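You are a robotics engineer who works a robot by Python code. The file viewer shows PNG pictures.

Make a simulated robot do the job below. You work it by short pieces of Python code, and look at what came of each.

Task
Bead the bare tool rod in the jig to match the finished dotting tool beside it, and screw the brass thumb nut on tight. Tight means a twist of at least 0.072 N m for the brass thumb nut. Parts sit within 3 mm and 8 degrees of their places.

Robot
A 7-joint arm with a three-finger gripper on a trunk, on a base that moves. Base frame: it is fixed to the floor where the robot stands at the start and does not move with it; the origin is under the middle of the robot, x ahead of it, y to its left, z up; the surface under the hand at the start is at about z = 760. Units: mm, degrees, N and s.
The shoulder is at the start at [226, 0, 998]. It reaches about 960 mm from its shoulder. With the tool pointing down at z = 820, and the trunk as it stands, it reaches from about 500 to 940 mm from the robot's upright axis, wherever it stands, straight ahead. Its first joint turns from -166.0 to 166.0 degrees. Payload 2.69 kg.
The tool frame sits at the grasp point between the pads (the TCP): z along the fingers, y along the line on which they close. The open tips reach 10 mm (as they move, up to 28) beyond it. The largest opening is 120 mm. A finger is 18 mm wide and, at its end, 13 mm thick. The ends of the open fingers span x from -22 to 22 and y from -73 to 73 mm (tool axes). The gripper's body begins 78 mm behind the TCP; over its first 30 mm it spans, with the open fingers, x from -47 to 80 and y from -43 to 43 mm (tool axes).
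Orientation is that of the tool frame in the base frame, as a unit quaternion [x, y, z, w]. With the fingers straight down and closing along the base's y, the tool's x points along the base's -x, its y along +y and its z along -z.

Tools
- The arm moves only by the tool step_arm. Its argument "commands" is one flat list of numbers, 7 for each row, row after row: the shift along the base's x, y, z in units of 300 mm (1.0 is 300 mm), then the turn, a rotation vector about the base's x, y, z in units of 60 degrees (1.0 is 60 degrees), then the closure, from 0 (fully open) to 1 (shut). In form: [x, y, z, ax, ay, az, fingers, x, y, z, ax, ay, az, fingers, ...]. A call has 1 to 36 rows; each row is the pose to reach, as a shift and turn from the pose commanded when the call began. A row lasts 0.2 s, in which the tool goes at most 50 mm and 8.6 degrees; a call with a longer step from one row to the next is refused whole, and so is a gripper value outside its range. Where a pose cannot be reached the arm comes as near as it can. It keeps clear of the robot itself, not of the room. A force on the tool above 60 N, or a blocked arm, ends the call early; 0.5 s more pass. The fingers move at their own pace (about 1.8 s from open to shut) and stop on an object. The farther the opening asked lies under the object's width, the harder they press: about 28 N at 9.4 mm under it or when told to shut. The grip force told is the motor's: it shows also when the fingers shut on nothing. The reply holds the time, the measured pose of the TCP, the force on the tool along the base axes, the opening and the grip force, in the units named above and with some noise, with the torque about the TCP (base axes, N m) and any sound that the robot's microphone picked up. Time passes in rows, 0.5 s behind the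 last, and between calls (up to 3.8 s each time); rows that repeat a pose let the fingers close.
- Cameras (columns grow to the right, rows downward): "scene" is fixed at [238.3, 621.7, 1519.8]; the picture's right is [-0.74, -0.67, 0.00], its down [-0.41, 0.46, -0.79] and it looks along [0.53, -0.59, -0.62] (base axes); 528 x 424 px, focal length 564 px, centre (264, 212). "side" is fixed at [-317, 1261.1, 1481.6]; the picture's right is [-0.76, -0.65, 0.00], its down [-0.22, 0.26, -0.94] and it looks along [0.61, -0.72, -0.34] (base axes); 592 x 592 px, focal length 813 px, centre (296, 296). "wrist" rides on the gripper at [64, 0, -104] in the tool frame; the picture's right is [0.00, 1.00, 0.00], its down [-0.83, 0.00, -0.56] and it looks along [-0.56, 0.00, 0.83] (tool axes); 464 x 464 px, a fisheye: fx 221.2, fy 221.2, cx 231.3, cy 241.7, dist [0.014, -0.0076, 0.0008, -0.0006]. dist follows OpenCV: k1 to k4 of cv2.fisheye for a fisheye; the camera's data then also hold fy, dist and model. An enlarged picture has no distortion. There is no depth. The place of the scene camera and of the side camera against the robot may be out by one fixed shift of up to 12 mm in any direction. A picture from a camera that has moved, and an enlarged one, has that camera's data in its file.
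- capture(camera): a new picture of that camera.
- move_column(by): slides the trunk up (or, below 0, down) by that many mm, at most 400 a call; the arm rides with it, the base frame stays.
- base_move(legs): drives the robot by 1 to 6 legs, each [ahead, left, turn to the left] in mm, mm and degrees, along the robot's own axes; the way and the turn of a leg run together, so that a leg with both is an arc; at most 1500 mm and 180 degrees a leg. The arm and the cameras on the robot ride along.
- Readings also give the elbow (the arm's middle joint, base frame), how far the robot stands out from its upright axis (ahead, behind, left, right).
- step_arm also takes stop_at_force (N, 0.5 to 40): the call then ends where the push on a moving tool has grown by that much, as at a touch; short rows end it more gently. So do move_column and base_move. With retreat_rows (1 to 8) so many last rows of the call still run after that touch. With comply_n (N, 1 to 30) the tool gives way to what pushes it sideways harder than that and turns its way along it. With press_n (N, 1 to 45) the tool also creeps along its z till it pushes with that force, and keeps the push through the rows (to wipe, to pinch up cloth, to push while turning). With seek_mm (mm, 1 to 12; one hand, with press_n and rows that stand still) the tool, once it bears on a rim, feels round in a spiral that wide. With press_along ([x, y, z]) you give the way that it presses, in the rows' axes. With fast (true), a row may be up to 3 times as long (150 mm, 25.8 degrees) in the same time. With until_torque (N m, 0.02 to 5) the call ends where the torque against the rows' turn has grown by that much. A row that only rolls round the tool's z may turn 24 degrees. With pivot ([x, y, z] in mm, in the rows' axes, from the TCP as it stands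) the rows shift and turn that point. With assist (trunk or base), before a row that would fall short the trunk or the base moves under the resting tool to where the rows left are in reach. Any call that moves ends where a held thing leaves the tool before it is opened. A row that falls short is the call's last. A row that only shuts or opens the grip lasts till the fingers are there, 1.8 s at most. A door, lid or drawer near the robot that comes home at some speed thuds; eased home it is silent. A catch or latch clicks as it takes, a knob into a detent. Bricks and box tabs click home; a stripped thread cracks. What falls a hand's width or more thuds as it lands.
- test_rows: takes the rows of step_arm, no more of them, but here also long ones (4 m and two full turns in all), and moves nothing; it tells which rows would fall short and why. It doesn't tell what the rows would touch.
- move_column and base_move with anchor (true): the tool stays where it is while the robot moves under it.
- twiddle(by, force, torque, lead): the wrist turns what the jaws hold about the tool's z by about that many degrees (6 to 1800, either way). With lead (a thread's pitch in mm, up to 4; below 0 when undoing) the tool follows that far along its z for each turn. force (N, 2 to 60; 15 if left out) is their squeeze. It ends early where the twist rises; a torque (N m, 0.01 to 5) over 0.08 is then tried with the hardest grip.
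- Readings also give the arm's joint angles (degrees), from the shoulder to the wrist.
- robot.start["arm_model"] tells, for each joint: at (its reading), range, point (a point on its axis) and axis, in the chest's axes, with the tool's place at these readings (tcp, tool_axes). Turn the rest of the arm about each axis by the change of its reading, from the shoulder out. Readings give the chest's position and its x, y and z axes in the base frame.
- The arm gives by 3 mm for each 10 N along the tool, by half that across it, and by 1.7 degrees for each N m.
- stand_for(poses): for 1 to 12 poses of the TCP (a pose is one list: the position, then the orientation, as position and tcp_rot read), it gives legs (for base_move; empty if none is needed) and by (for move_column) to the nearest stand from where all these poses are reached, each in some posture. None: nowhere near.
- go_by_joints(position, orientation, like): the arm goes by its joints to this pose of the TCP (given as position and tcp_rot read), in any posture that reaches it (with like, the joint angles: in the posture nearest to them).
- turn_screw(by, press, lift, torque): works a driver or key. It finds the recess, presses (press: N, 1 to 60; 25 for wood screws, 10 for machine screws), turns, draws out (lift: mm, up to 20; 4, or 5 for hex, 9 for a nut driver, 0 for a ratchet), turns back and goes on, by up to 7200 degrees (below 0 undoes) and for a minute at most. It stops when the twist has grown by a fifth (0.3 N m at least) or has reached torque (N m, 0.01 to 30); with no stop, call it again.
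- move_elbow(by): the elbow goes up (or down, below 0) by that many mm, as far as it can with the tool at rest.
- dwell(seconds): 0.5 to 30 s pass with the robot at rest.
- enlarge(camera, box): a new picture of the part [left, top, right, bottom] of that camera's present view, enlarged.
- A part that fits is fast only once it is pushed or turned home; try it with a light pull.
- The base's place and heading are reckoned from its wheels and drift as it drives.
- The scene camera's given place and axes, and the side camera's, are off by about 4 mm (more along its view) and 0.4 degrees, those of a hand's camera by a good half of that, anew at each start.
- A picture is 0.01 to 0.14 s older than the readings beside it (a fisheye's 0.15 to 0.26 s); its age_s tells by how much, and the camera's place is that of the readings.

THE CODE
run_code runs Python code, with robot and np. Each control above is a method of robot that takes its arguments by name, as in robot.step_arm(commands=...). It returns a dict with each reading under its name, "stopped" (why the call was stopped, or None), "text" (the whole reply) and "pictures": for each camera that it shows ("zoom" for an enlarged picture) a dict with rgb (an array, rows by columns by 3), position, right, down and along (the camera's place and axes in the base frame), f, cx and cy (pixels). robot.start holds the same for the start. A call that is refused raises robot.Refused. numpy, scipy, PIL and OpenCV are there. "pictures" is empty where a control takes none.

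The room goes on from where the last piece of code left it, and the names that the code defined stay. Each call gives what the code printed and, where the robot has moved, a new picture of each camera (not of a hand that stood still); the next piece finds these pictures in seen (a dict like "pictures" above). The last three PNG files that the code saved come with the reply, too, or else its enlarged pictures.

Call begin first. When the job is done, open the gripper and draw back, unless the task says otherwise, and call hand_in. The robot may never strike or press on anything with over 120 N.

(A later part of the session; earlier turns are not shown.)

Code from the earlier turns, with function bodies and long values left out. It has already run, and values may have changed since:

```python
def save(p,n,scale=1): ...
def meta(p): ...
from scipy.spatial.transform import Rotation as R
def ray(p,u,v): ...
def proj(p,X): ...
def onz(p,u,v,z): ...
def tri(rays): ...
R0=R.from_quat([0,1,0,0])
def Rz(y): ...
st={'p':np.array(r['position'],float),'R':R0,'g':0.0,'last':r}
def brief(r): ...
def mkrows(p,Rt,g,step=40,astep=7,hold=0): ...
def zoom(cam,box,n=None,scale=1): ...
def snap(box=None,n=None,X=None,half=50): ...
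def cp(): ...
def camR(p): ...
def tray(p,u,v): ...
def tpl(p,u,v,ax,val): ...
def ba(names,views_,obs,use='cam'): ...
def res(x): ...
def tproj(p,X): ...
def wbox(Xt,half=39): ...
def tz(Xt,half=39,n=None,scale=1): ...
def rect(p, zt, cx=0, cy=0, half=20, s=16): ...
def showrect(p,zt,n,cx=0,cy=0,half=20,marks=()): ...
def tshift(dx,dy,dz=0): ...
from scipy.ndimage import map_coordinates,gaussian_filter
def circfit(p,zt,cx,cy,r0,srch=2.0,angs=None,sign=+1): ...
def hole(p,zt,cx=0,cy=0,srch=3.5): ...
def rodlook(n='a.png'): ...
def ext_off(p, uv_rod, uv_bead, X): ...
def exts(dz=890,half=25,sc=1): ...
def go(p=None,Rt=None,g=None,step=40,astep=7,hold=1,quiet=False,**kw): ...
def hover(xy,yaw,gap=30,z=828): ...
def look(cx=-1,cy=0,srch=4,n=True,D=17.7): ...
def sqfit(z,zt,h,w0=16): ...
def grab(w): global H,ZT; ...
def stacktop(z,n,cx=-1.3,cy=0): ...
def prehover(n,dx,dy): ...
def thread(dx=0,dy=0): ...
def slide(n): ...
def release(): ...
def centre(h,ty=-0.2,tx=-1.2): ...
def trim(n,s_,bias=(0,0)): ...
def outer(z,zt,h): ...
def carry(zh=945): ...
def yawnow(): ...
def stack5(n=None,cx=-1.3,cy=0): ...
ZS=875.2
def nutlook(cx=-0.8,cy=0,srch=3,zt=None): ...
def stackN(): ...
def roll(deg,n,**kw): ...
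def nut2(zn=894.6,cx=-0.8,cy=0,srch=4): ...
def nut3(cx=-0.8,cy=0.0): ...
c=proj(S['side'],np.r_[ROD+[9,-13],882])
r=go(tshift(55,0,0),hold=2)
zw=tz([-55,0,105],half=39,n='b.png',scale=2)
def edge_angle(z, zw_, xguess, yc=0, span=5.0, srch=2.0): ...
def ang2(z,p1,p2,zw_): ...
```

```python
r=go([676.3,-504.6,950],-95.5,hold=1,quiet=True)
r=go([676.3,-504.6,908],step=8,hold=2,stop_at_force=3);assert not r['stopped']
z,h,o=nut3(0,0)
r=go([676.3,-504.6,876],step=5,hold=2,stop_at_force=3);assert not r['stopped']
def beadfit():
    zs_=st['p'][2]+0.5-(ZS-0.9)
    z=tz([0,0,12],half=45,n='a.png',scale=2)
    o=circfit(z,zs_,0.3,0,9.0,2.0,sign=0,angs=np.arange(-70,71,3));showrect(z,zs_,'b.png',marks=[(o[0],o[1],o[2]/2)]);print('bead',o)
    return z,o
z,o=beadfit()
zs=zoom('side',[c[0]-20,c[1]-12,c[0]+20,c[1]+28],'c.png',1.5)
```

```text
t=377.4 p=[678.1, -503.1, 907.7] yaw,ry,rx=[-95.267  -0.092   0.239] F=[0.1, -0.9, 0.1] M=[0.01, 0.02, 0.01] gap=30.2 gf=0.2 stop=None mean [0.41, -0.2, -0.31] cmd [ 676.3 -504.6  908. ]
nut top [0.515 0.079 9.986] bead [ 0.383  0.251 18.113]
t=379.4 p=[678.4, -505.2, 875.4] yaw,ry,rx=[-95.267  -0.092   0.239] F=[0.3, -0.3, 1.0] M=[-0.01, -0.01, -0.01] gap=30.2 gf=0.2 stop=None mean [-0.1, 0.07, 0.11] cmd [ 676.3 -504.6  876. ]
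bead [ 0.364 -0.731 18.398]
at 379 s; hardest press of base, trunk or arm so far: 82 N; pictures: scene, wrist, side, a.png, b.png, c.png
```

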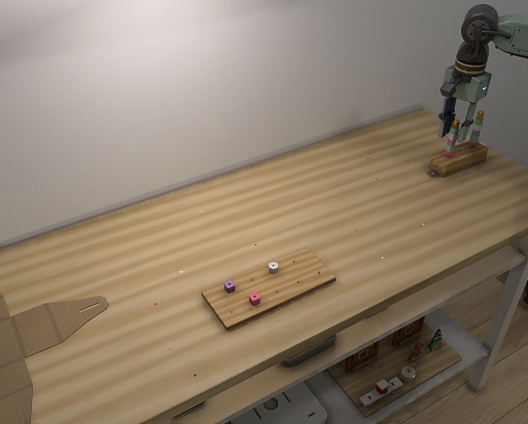

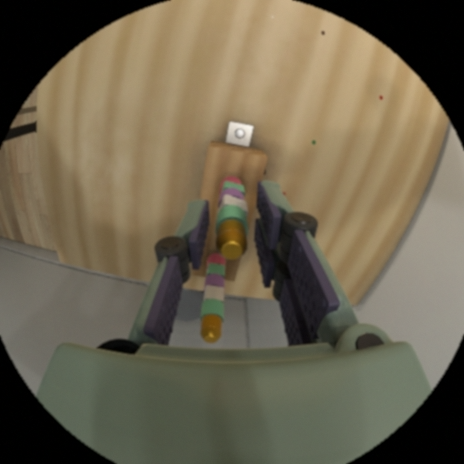

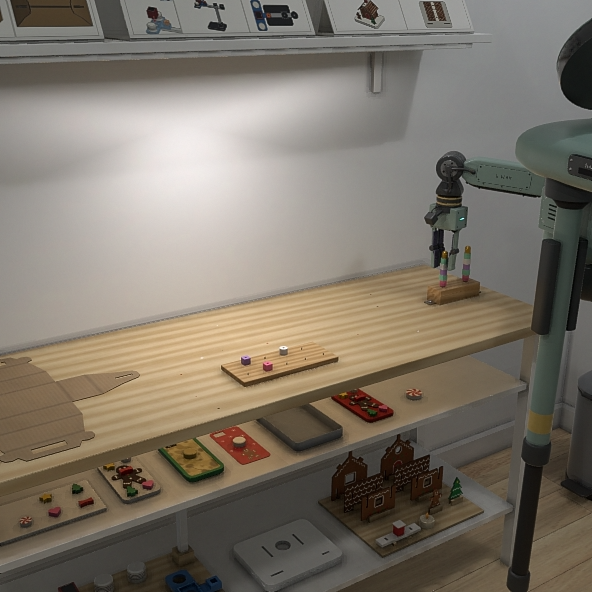

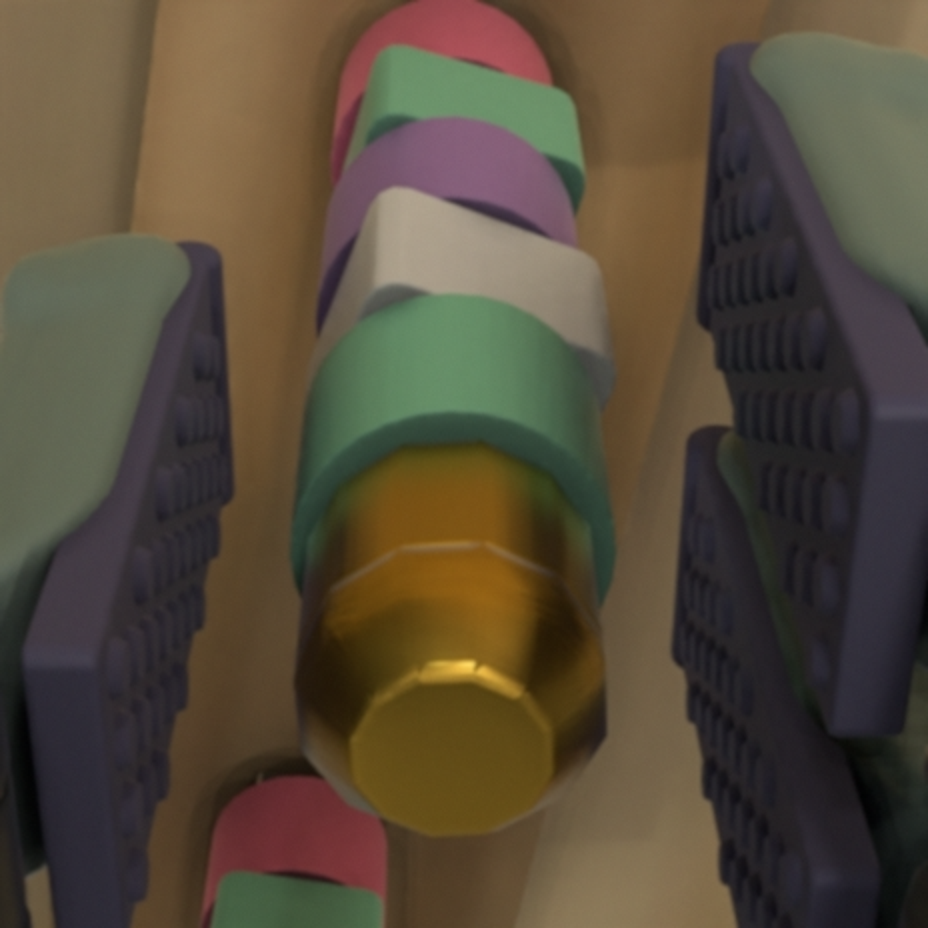

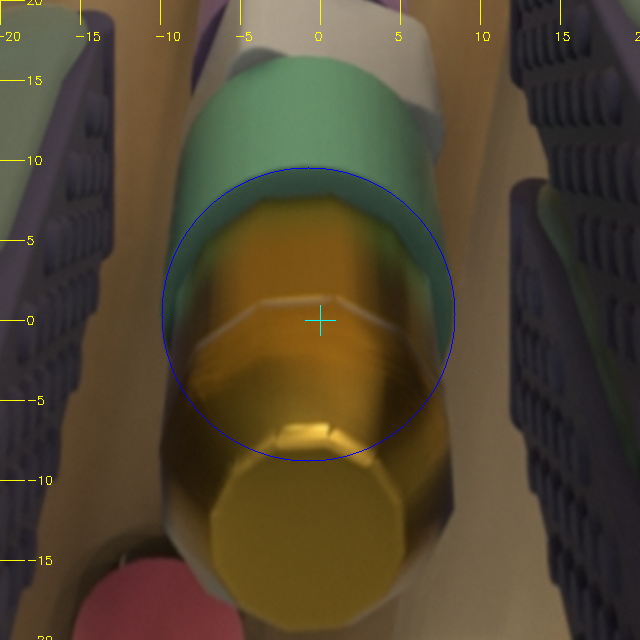

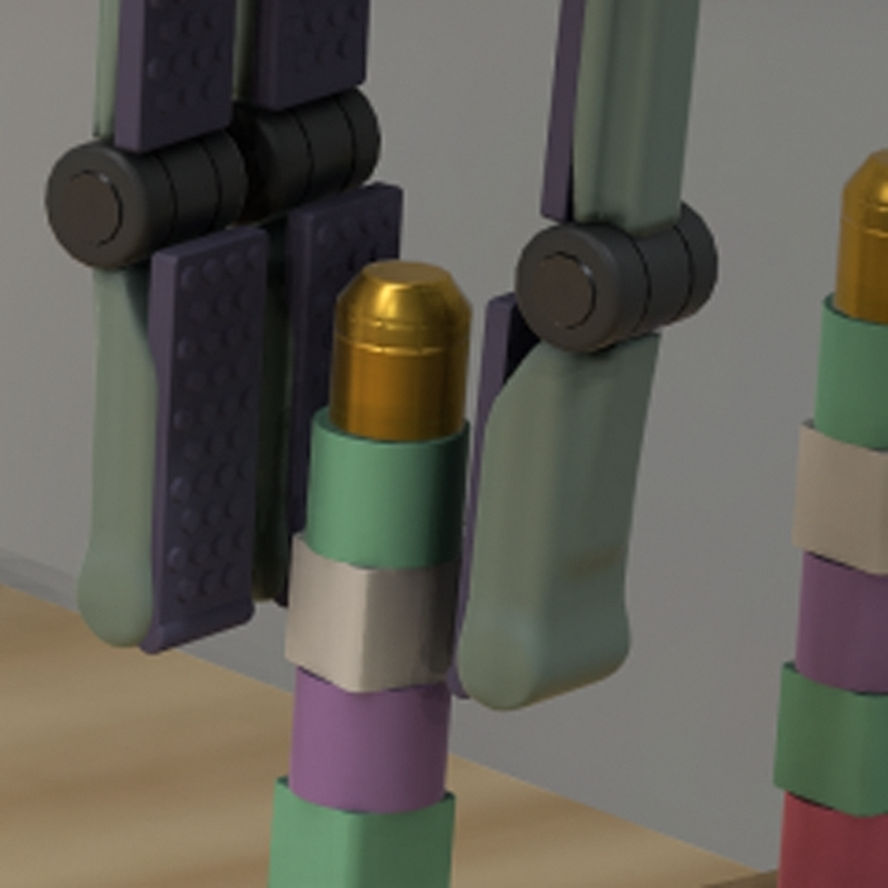

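```python
r=go(tshift(0,-0.15,1.0),g=1-23/120,hold=2)
r=go(g=1-16.5/120,hold=3)
def cubes(z):
    out=[]
    for zw_ in (844.2,814.5):
        zt=st['p'][2]+0.5-zw_
        out.append(edge_angle2(z,zw_))
    return out
def edge_angle2(z,zw_,xguess=9.0,yc=-1.0,span=4.0,srch=2.0):
    zt=st['p'][2]+0.5-zw_;s=16;half=9
    im,X,Y=rect(z,zt,xguess,yc,half,s);L=gaussian_filter(np.log(im.astype(np.float32)+10),(1.5,1.5,0))
    G=np.sqrt(sum(np.gradient(L[...,k],axis=0)**2 for k in range(3)))
    t=np.linspace(-span,span,41);best=[]
    for a in np.arange(-10,35.01,0.25):
        for x0 in np.arange(-srch,srch,0.05):
            x=x0-np.tan(np.radians(a))*t
            best.append((np.sqrt(map_coordinates(G,[(half-x)*s-.5,(half+t)*s-.5],order=1)).mean(),a,x0+xguess))
    return np.array(max(best)[1:])
z=tz([0,0,18],half=45,n='b.png',scale=2);print(cubes(z))
assert np.linalg.norm(r['mean force'])<5 and r['finger_gap']>18.4
r=go(None,-84.5,astep=1.5,hold=2)
z=tz([0,0,18],half=45);print(cubes(z))
r=go(g=1-30/120,hold=2)
z=tz([0,0,18],half=45,n='a.png',scale=2);print(cubes(z))
zs=zoom('side',[c[0]-20,c[1]-12,c[0]+20,c[1]+28],'c.png',1.5)
```

```text
t=380.1 p=[678.5, -504.6, 877.3] yaw,ry,rx=[-95.267  -0.092   0.239] F=[0.2, 0.5, 0.2] M=[-0.01, 0.0, -0.01] gap=23.3 gf=0.0 stop=None mean [0.29, -0.24, -0.12] cmd [ 676.151 -504.586  877.   ]
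t=381.3 p=[678.5, -504.6, 877.2] yaw,ry,rx=[-95.267  -0.092   0.239] F=[0.6, -0.8, -0.4] M=[0.0, 0.02, -0.03] gap=20.6 gf=11.1 stop=None mean [-0.19, -0.05, 0.07] cmd [ 676.151 -504.586  877.   ]
[array([19.,  9.]), array([15.25,  8.75])]
t=383.4 p=[678.2, -504.3, 877.2] yaw,ry,rx=[-84.408  -0.316   0.178] F=[1.2, -1.0, 0.4] M=[0.0, -0.05, -0.03] gap=20.6 gf=11.0 stop=None mean [0.75, -0.12, 0.33] cmd [ 676.151 -504.586  877.   ]
[array([18.75,  9.  ]), array([16.5,  8.8])]
t=384.4 p=[678.2, -504.3, 877.2] yaw,ry,rx=[-84.408  -0.316   0.178] F=[-0.1, -1.1, -0.1] M=[-0.04, -0.04, 0.03] gap=29.9 gf=0.0 stop=None mean [-0.12, 0.07, 0.08] cmd [ 676.151 -504.586  877.   ]
[array([19.75,  8.8 ]), array([17.25,  8.65])]
at 384 s; hardest press of base, trunk or arm so far: 82 N; pictures: scene, wrist, side, b.png, a.png, c.png
```

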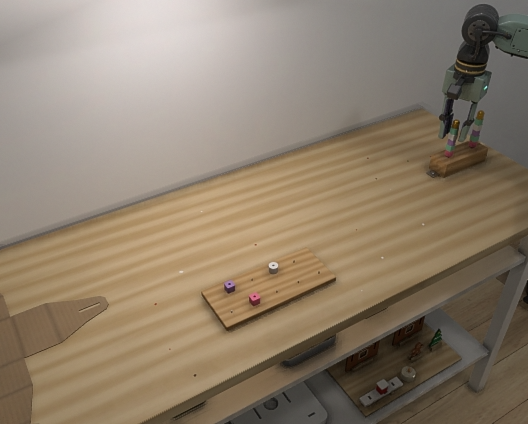

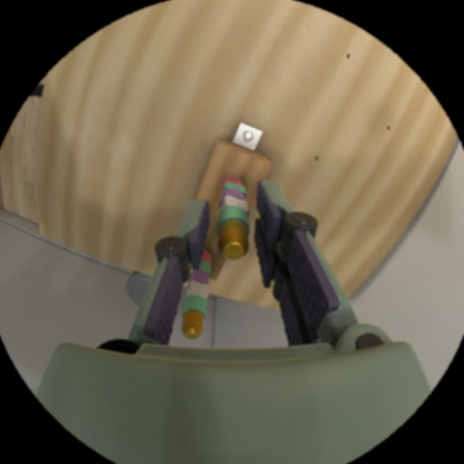

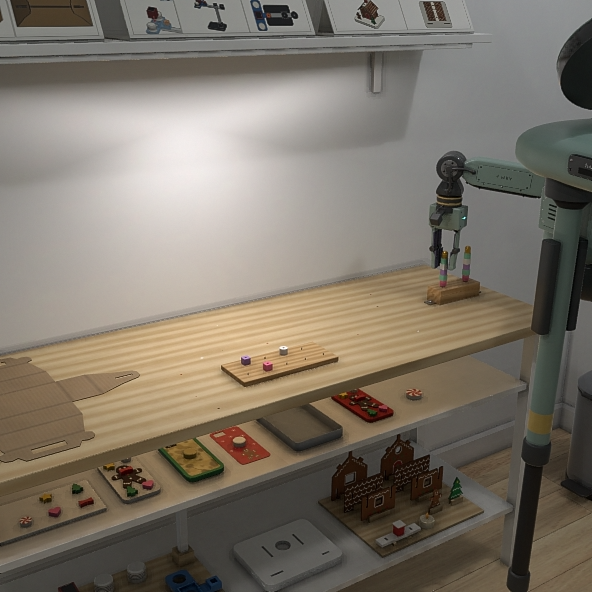

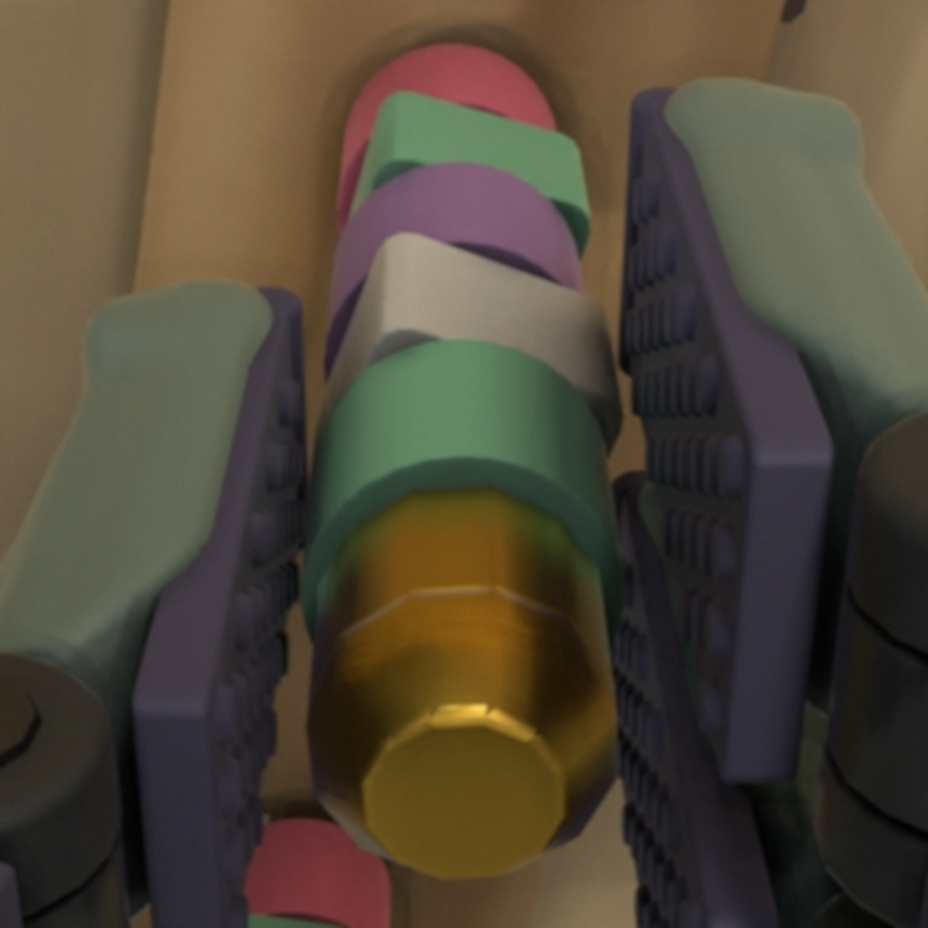

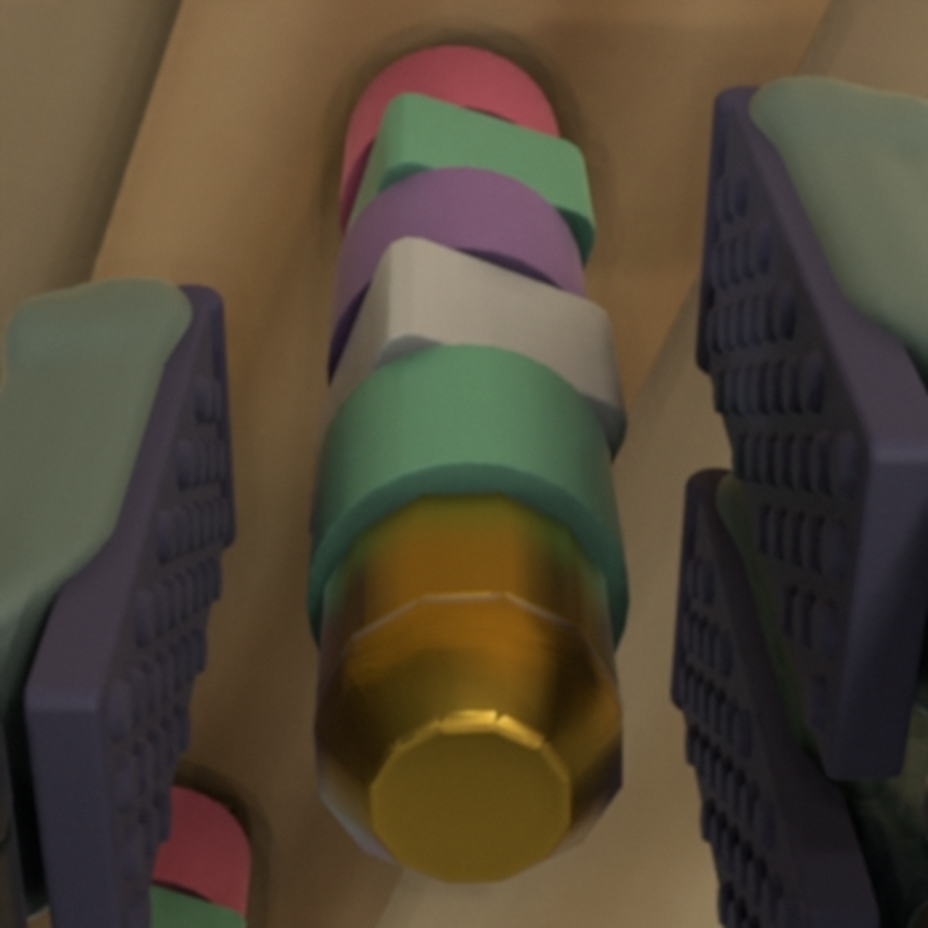

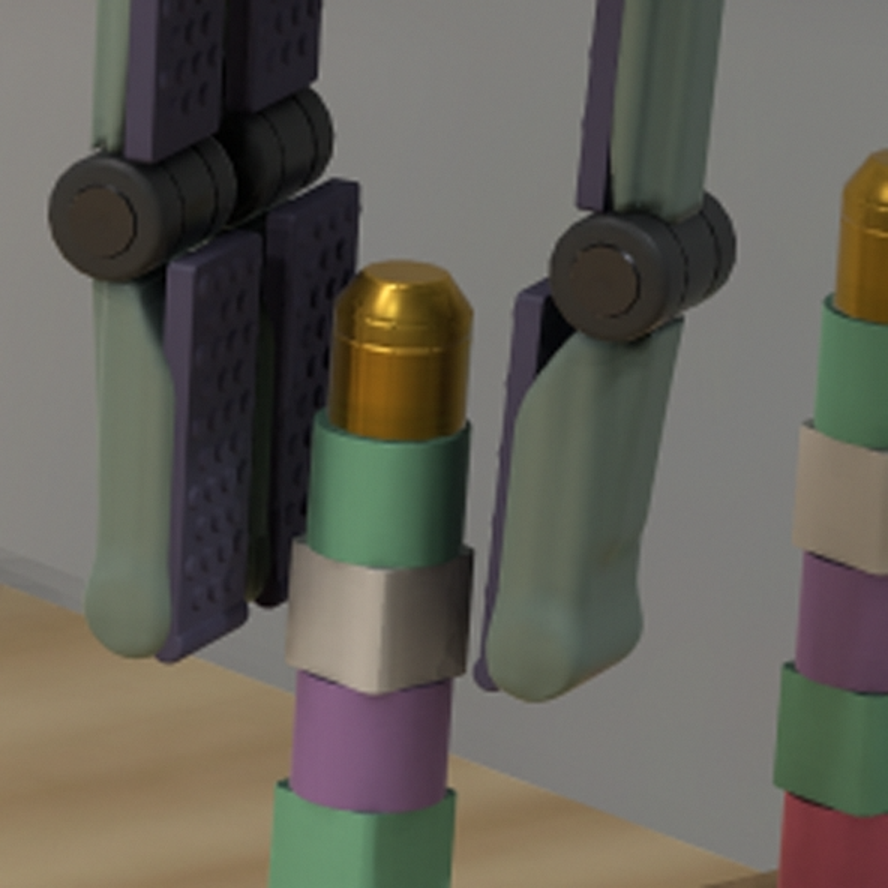

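```python
r=go(tshift(0.9,0,907.6-st['p'][2]),-82.5,step=6,hold=2,stop_at_force=4);assert not r['stopped']
ZS=874.4
def nut4(cx=-0.8,cy=0.0):
    z=tz([0,0,22],n='a.png',scale=2)
    o=circfit(z,st['p'][2]+0.5-ZS,cx,cy,9.0,2.0,sign=1,angs=np.arange(-60,61,3));print('bead',o)
    return z,o
z,o=nut4()
for i in range(5):
    d=o[:2]-[-0.6,-0.1]
    if np.abs(d).max()<0.45: break
    go(tshift(d[0]*0.5,d[1]*0.45,0),hold=2,quiet=True);z,o=nut4()
def mz(n=12):
    M=[];F=[]
    for i in range(n):
        q=robot.dwell(seconds=0.5);M.append(q['moment']);F.append(q['mean force'])
    M=np.array(M);return M[:,2].mean(),M[:,2].std()/np.sqrt(n),np.mean(F,0)
m0=mz(20);print('bias',m0)
zs=zoom('side',[c[0]-15,c[1]-15,c[0]+15,c[1]+15],'c.png',1.5)
```

```text
t=386.2 p=[677.6, -504.2, 908.0] yaw,ry,rx=[-82.458  -0.313   0.183] F=[0.3, 0.3, -0.8] M=[0.04, -0.01, 0.01] gap=29.9 gf=0.1 stop=None mean [-0.09, -0.16, 0.0] cmd [ 676.064 -503.69   907.6  ]
bead [-0.823 -0.524 18.316]
bias (np.float64(0.009), np.float64(0.003598610843089316), array([ 0.051, -0.061,  0.133]))
at 396 s; hardest press of base, trunk or arm so far: 82 N; pictures: scene, wrist, side, a.png, c.png
```

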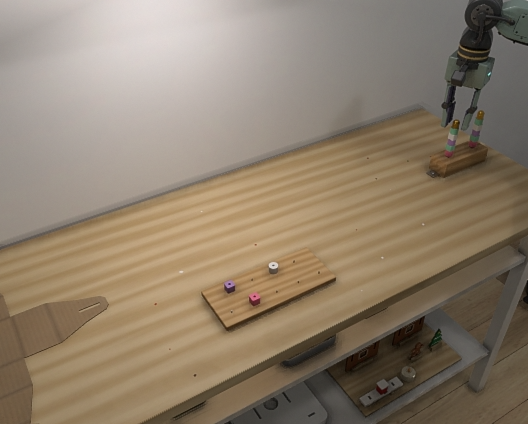

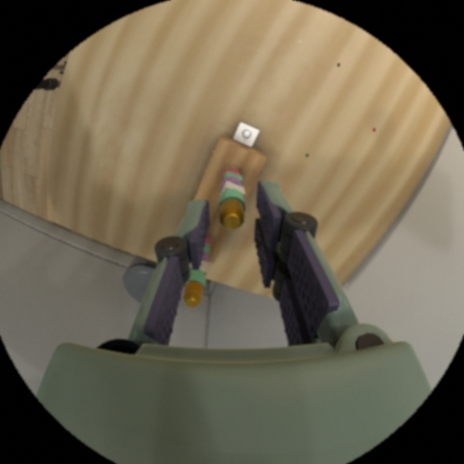

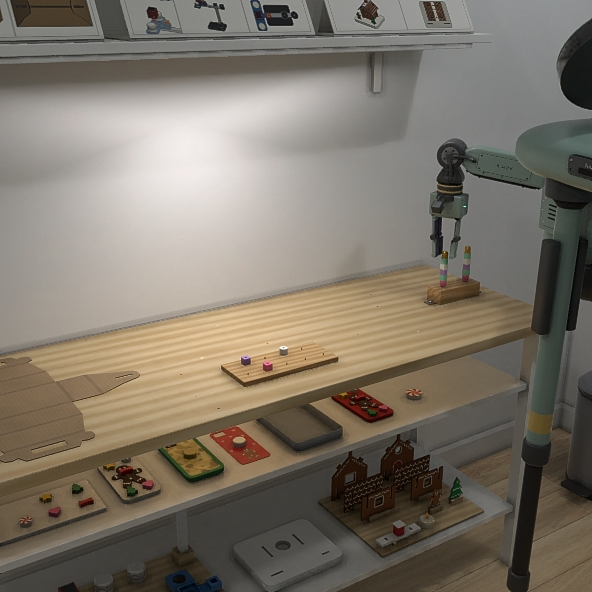

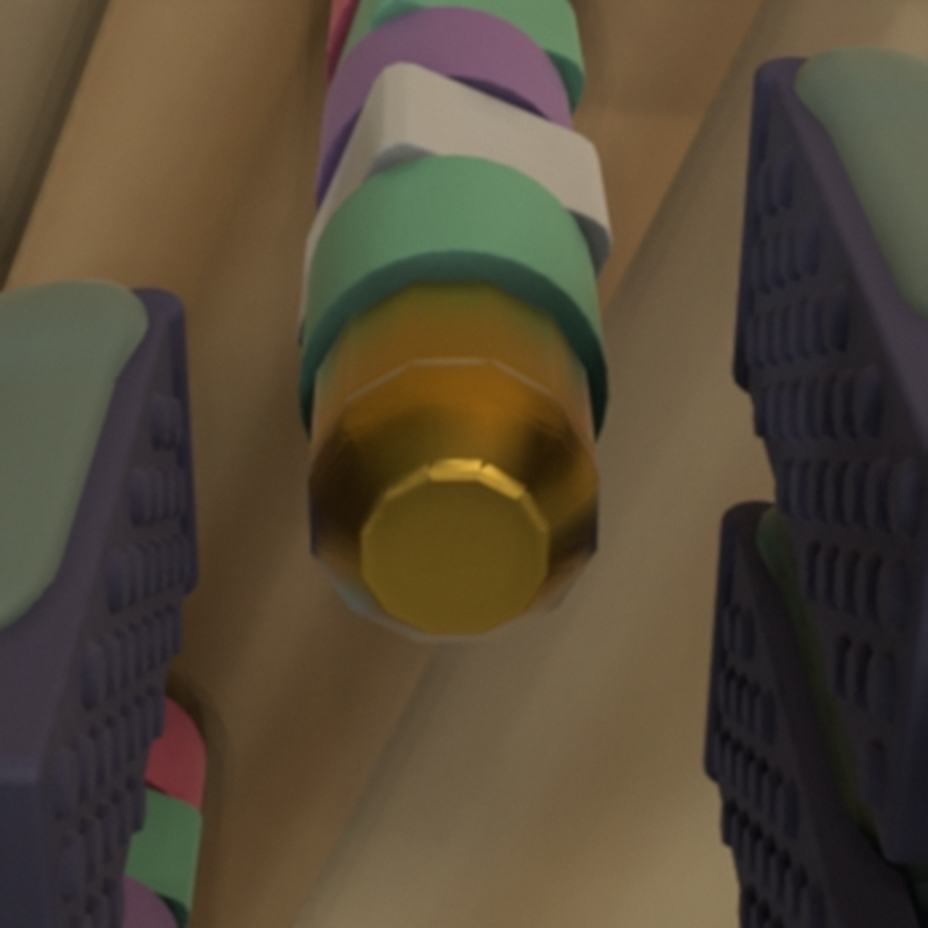

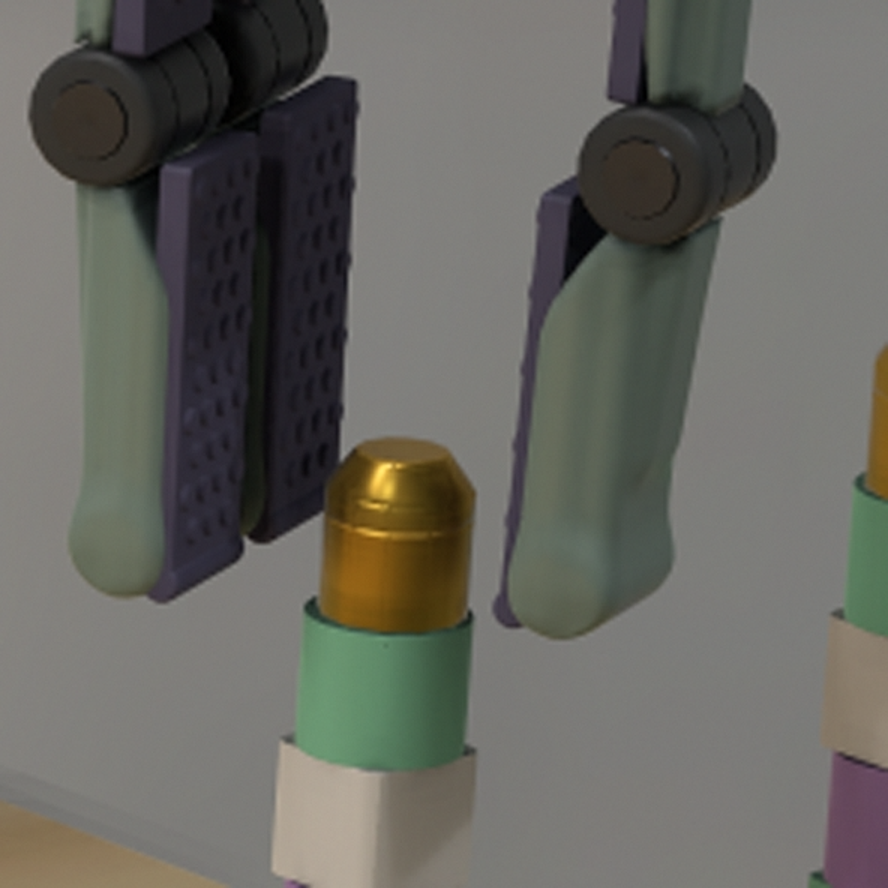

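```python
go(g=1-19/120,hold=1,quiet=True)
r=go(g=1-6/120,hold=3)
print('gripped',mz(12))
y0=-82.5;log=[]
for dlt in [3,6,8,9.5,11,12.5,14,15.5,17,18.5,20]:
    r=go(None,y0-dlt,astep=1.5,hold=1,quiet=True)
    m=mz(14);z=tz([0,0,30],half=45)
    log.append((dlt,m[0]));print(dlt,'yaw',round((R.from_quat(r['tcp_rot'])*R0.inv()).as_euler('zyx',degrees=True)[0],1),'Mz %.3f +-%.3f'%m[:2],m[2],'white',edge_angle2(z,844.2,xguess=8.0),'green',edge_angle2(z,814.5,xguess=8.0))
    if m[0]>0.10: break
save(z,'a.png',2)
```

```text
t=398.6 p=[677.5, -504.2, 907.8] yaw,ry,rx=[-82.458  -0.313   0.183] F=[-0.5, -0.1, -0.1] M=[0.01, 0.04, -0.01] gap=14.7 gf=20.1 stop=None mean [-0.08, -0.18, -0.17] cmd [ 676.064 -503.69   907.6  ]
gripped (np.float64(-0.0033333333333333322), np.float64(0.007005289007176939), array([-0.036, -0.03 , -0.013]))
3 yaw -85.5 Mz -0.003 +-0.006 [0.126 0.039 0.004] white [22.25  8.5 ] green [20.25  8.3 ]
6 yaw -88.2 Mz -0.003 +-0.006 [-0.305  0.029  0.084] white [21.5  8.4] green [19.75  8.1 ]
8 yaw -90.3 Mz 0.028 +-0.006 [-0.271  0.02   0.003] white [20.75  8.35] green [18.75  8.05]
9.5 yaw -91.8 Mz 0.028 +-0.005 [-0.144 -0.053 -0.025] white [21.    8.35] green [17.25  7.95]
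11 yaw -93.1 Mz 0.026 +-0.005 [-0.071  0.008  0.091] white [20.25  8.3 ] green [16.5  7.9]
12.5 yaw -94.8 Mz 0.024 +-0.003 [-0.959  0.84   0.024] white [19.5   8.35] green [15.  8.]
14 yaw -96.3 Mz 0.029 +-0.006 [ 0.253  0.421 -0.046] white [19.    8.45] green [14.25  8.25]
15.5 yaw -97.7 Mz 0.024 +-0.004 [ 0.009  0.183 -0.055] white [18.5  8.4] green [13.25  8.15]
17 yaw -99.3 Mz 0.039 +-0.005 [-0.177  0.188  0.044] white [17.75  8.35] green [12.5  8.1]
18.5 yaw -100.7 Mz 0.029 +-0.003 [-0.104  0.257  0.108] white [17.5   8.35] green [11.5   8.05]
20 yaw -102.3 Mz 0.030 +-0.003 [-0.112  0.113  0.108] white [17.25  8.3 ] green [10.25  8.  ]
at 490 s; hardest press of base, trunk or arm so far: 82 N; pictures: scene, wrist, side, a.png
```

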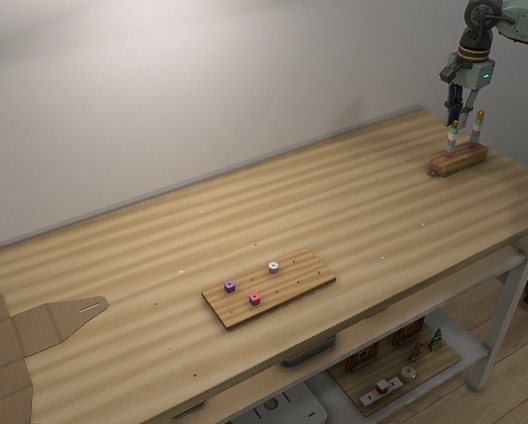

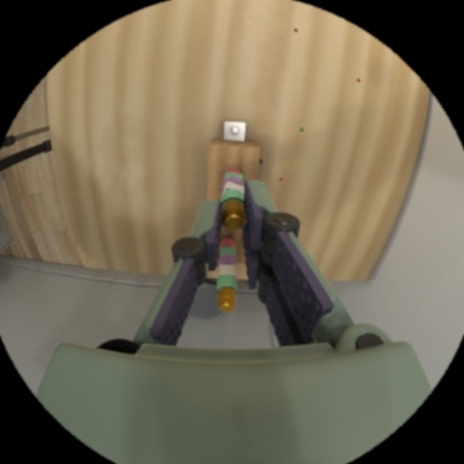

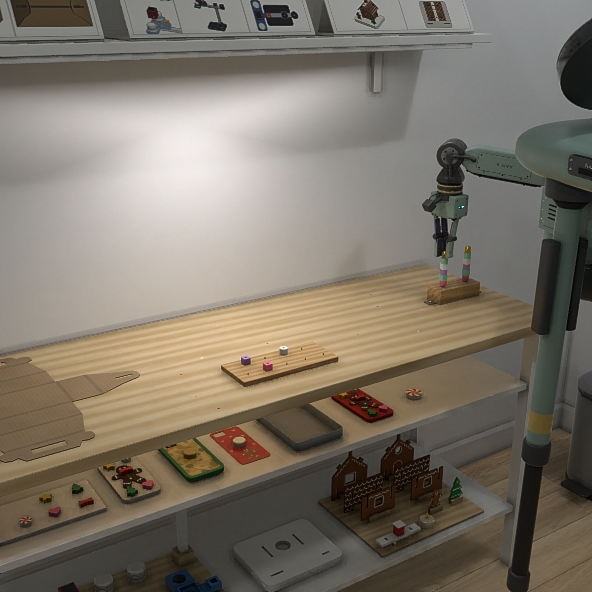

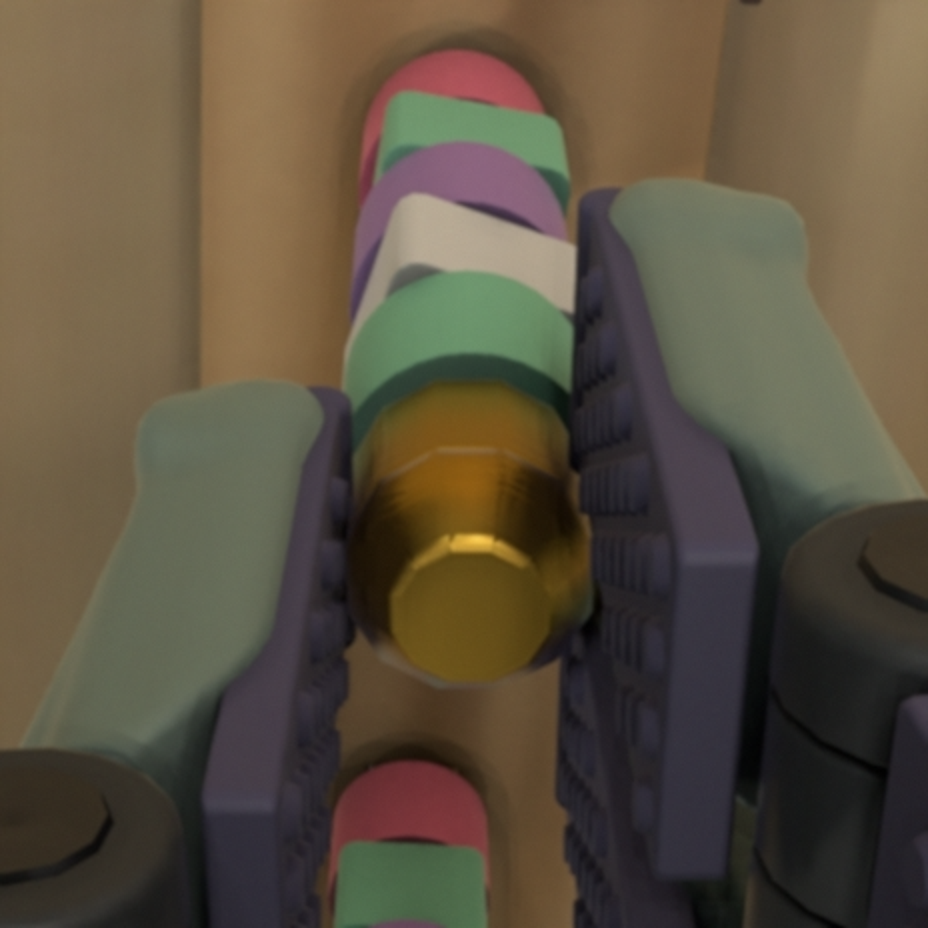

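```python
def yawm(r): return (R.from_quat(r['tcp_rot'])*R0.inv()).as_euler('zyx',degrees=True)[0]
def probe(deg,per,ut,n=12):
    k=int(np.ceil(deg/per));rows=[[0,0,0,0,0,-deg*(i+1)/k/60,st['g']] for i in range(k)]
    ya=yawm(st['last'])
    r=robot.step_arm(commands=[float(x) for row in rows for x in row],until_torque=ut);st['last']=r
    if r['stopped']: st['R']=R.from_euler('z',yawm(r)-ya,degrees=True)*st['R']
    else: st['R']=R.from_euler('z',-deg,degrees=True)*st['R']
    ms=[r['moment'][2]]+[robot.dwell(seconds=0.5)['moment'][2] for i in range(n)]
    print('asked',deg,'ut',ut,'turned %.1f'%(ya-yawm(r)),'yaw %.1f'%yawm(r),'stop:',r['stopped'],'Mz',ms,'mean %.3f'%np.mean(ms),r['joint angles'][1])
    for l in r['text'].split('\n'):
        if any(w in l for w in ['sound','thud','click','short','crack','heard','leant']): print('!!',l)
    return r,np.mean(ms)
r,m=probe(8,1.0,0.045)
r,m=probe(12,3.0,0.045)
```

```text
asked 8 ut 0.045 turned 1.1 yaw -103.4 stop: stopped in row 3: the torque grew by the amount asked; the commanded pose is now the measured one Mz [0.04, 0.05, 0.05, 0.03, 0.03, 0.03, 0.03, 0.02, 0.07, 0.03, 0.0, 0.02, 0.02] mean 0.032 104.5
asked 12 ut 0.045 turned 1.3 yaw -104.7 stop: stopped in row 2: the torque grew by the amount asked; the commanded pose is now the measured one Mz [0.02, 0.05, 0.01, 0.03, 0.02, 0.02, 0.02, 0.0, 0.03, 0.03, 0.0, 0.02, 0.03] mean 0.022 104.6
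at 504 s; hardest press of base, trunk or arm so far: 82 N; pictures: scene, wrist, side
```

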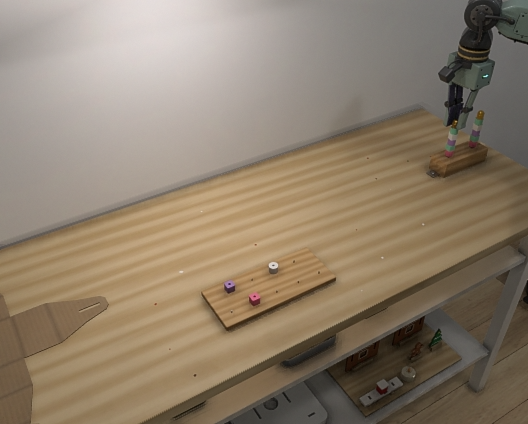

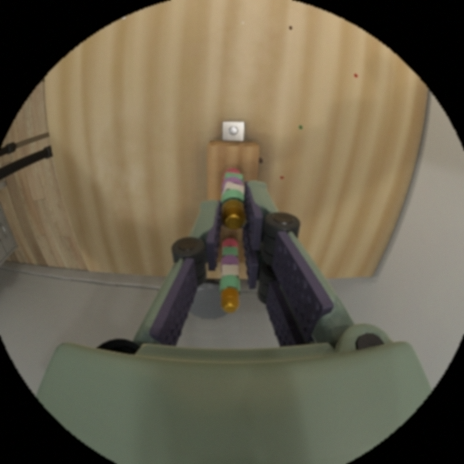

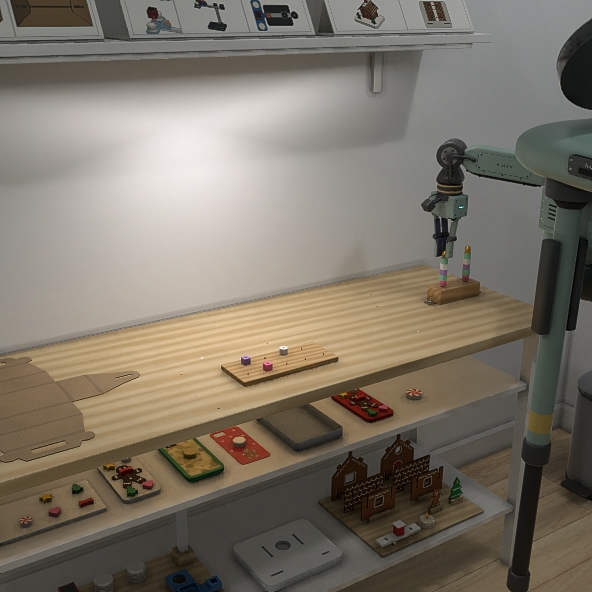

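```python
def back(deg):
    rows=[[0,0,0,0,0,deg*(i+1)/3/60,st['g']] for i in range(3)]
    r=robot.step_arm(commands=[float(x) for row in rows for x in row]);st['last']=r;st['R']=R.from_euler('z',deg,degrees=True)*st['R']
    print('back to %.1f'%yawm(r),'Mz %.3f'%mz(6)[0])
back(5)
r,m=probe(3.0,0.5,0.045,n=5)   # control, inside the play
for ut in [0.075,0.09,0.105]:
    r,m=probe(6,0.5,ut,n=5)
    if not r['stopped']: break
    back(2)
```

```text
back to -99.6 Mz -0.010
asked 3.0 ut 0.045 turned 3.1 yaw -102.7 stop: None Mz [-0.02, 0.0, -0.03, 0.03, 0.0, 0.01] mean -0.002 104.5
asked 6 ut 0.075 turned 4.5 yaw -107.2 stop: stopped in row 11: the torque grew by the amount asked; the commanded pose is now the measured one Mz [0.03, -0.01, 0.04, 0.03, 0.04, 0.0] mean 0.022 105.0
back to -105.1 Mz -0.015
asked 6 ut 0.09 turned 5.5 yaw -110.6 stop: stopped in row 12: the torque grew by the amount asked; the commanded pose is now the measured one Mz [0.07, 0.02, 0.04, 0.03, -0.03, 0.03] mean 0.027 105.1
back to -108.7 Mz -0.013
asked 6 ut 0.105 turned 5.4 yaw -114.1 stop: None Mz [0.06, 0.04, 0.02, 0.05, 0.03, 0.02] mean 0.037 105.4
at 539 s; hardest press of base, trunk or arm so far: 82 N; pictures: scene, wrist, side
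```

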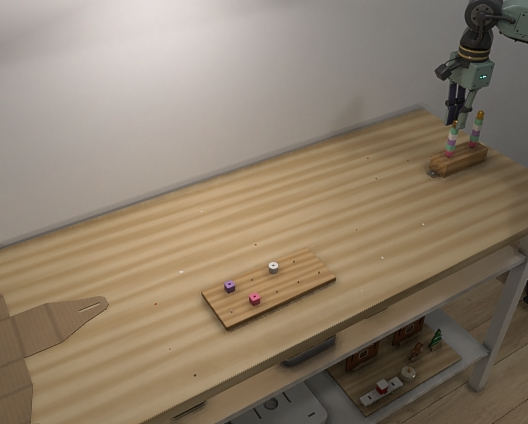

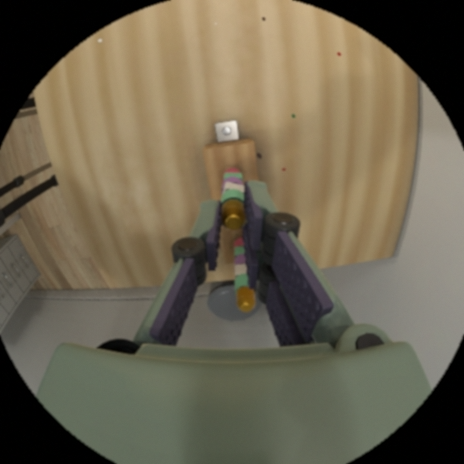

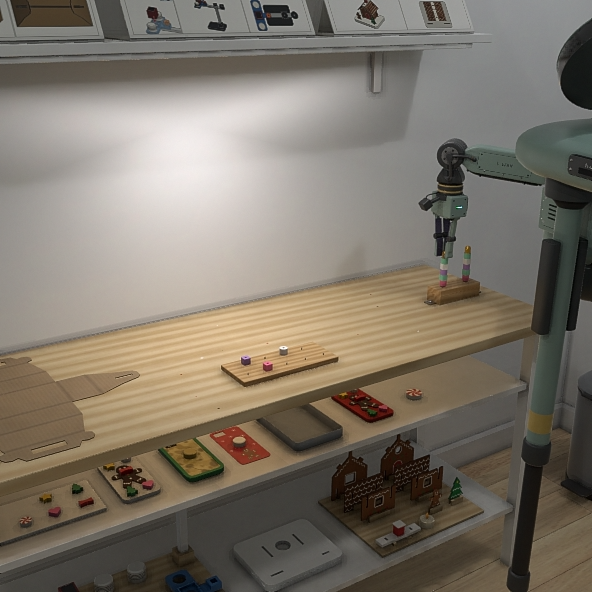

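```python
for ut in [0.11,0.13,0.15]:
    back(2)
    r,m=probe(6,2.0,ut,n=5)
    if not r['stopped']: break
z=tz([0,0,30],half=45,n='a.png',scale=2);print('white',edge_angle2(z,844.2,xguess=8.0),'green',edge_angle2(z,814.5,xguess=8.0))
```

```text
back to -112.6 Mz -0.007
asked 6 ut 0.11 turned 4.6 yaw -117.2 stop: stopped in row 3: the torque grew by the amount asked; the commanded pose is now the measured one Mz [0.07, 0.02, 0.03, 0.01, 0.04, 0.02] mean 0.032 105.7
back to -115.2 Mz 0.012
asked 6 ut 0.13 turned 5.8 yaw -120.9 stop: None Mz [0.1, 0.07, 0.09, 0.05, 0.05, 0.03] mean 0.065 106.1
white [11.   7.9] green [-4.   7.6]
at 555 s; hardest press of base, trunk or arm so far: 82 N; pictures: scene, wrist, side, a.png
```

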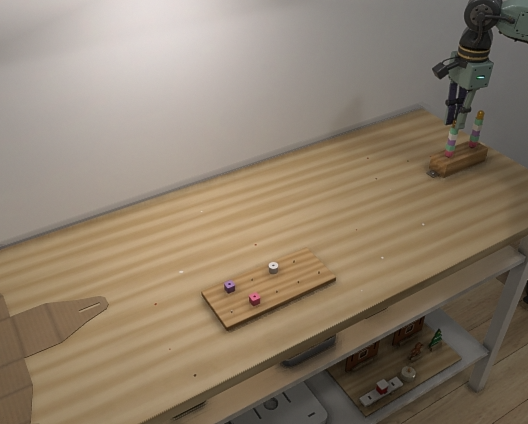

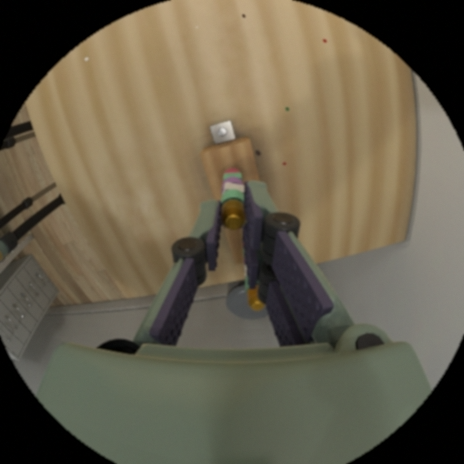

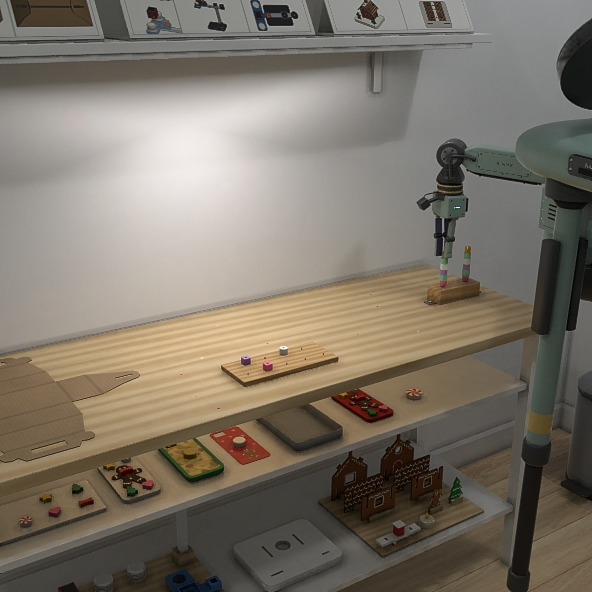

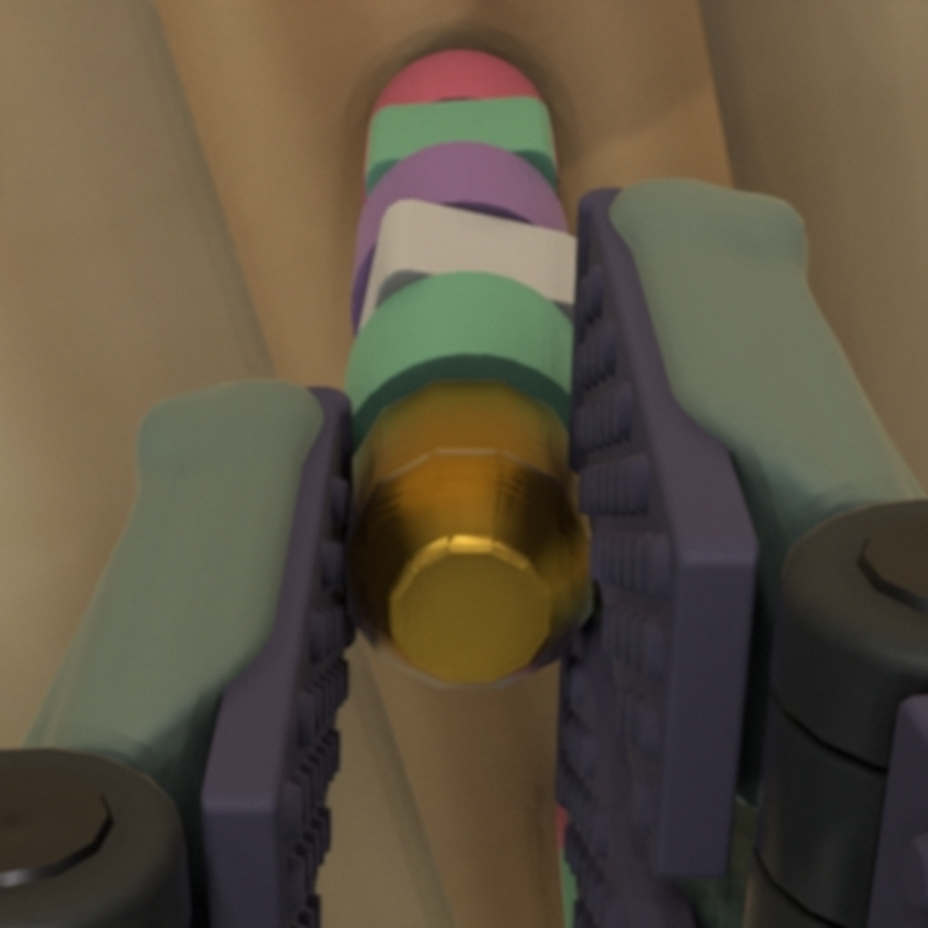

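```python
back(2)
st['R']=Rz(yawm(st['last']))
r=go(g=1-30/120,hold=2)
z=tz([0,0,30],half=45);wa=edge_angle2(z,844.2,xguess=8.0);ga=edge_angle2(z,814.5,xguess=8.0);print(wa,ga,yawm(r))
znutA=tz([0,0,22],n='b.png',scale=2);yawA=yawm(r)
wy=yawm(r)-wa[0];print('white yaw',wy)
st['p']=(st['p']+np.array(r['position'])-[1.6,0.0,0.3])/2
r=go(None,wy+20,hold=2)
z,o=nut4()
r=go(tshift((o[0]-0.4)*0.7,(o[1]+0.3)*0.6,877-st['p'][2]),step=5,hold=2,stop_at_force=3);assert not r['stopped']
def beadfit():
    zs_=st['p'][2]+0.5-ZS
    z=tz([0,0,18],half=45,n='a.png',scale=2)
    o=circfit(z,zs_,0.3,0,9.1,2.0,sign=1,angs=np.arange(-70,71,3));print('bead',o)
    return z,o
z,o=beadfit()
for i in range(4):
    d=o[:2]-[0.2,-0.3]
    if abs(d[1])<0.45 and abs(d[0])<0.7: break
    go(tshift(d[0]*0.5,d[1]*0.45,0),hold=2,quiet=True);z,o=beadfit()
print(cubes(z))
zs=zoom('side',[c[0]-20,c[1]-12,c[0]+20,c[1]+28],'c.png',1.5)
```

```text
back to -119.3 Mz 0.012
t=559.7 p=[677.0, -503.3, 907.6] yaw,ry,rx=[-119.232    0.157    0.041] F=[0.5, 0.2, -0.3] M=[-0.01, 0.0, 0.01] gap=30.2 gf=0.1 stop=None mean [-0.16, 0.09, 0.16] cmd [ 676.064 -503.69   907.6  ]
[11.   8.2] [-4.   7.8] -119.23158132585499
white yaw -130.231581325855
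t=560.6 p=[677.9, -504.5, 908.2] yaw,ry,rx=[-109.95    -0.028    0.16 ] F=[0.1, -0.3, 0.1] M=[0.04, -0.01, 0.03] gap=30.2 gf=0.0 stop=None mean [0.28, -0.22, 0.05] cmd [ 675.732 -503.495  907.45 ]
bead [ 0.011 -0.312 18.261]
t=562.6 p=[676.3, -503.8, 876.6] yaw,ry,rx=[-110.11    -0.028    0.16 ] F=[0.4, -0.3, -0.9] M=[-0.02, -0.03, -0.01] gap=30.2 gf=0.1 stop=None mean [-0.04, -0.51, -0.03] cmd [ 675.632 -503.748  877.   ]
bead [ 0.157  0.627 17.433]
bead [-0.956 -0.592 18.683]
bead [ 0.78  -0.315 17.438]
[array([20. ,  9.7]), array([5.25, 9.15])]
at 564 s; hardest press of base, trunk or arm so far: 82 N; pictures: scene, wrist, side, b.png, a.png, c.png
```

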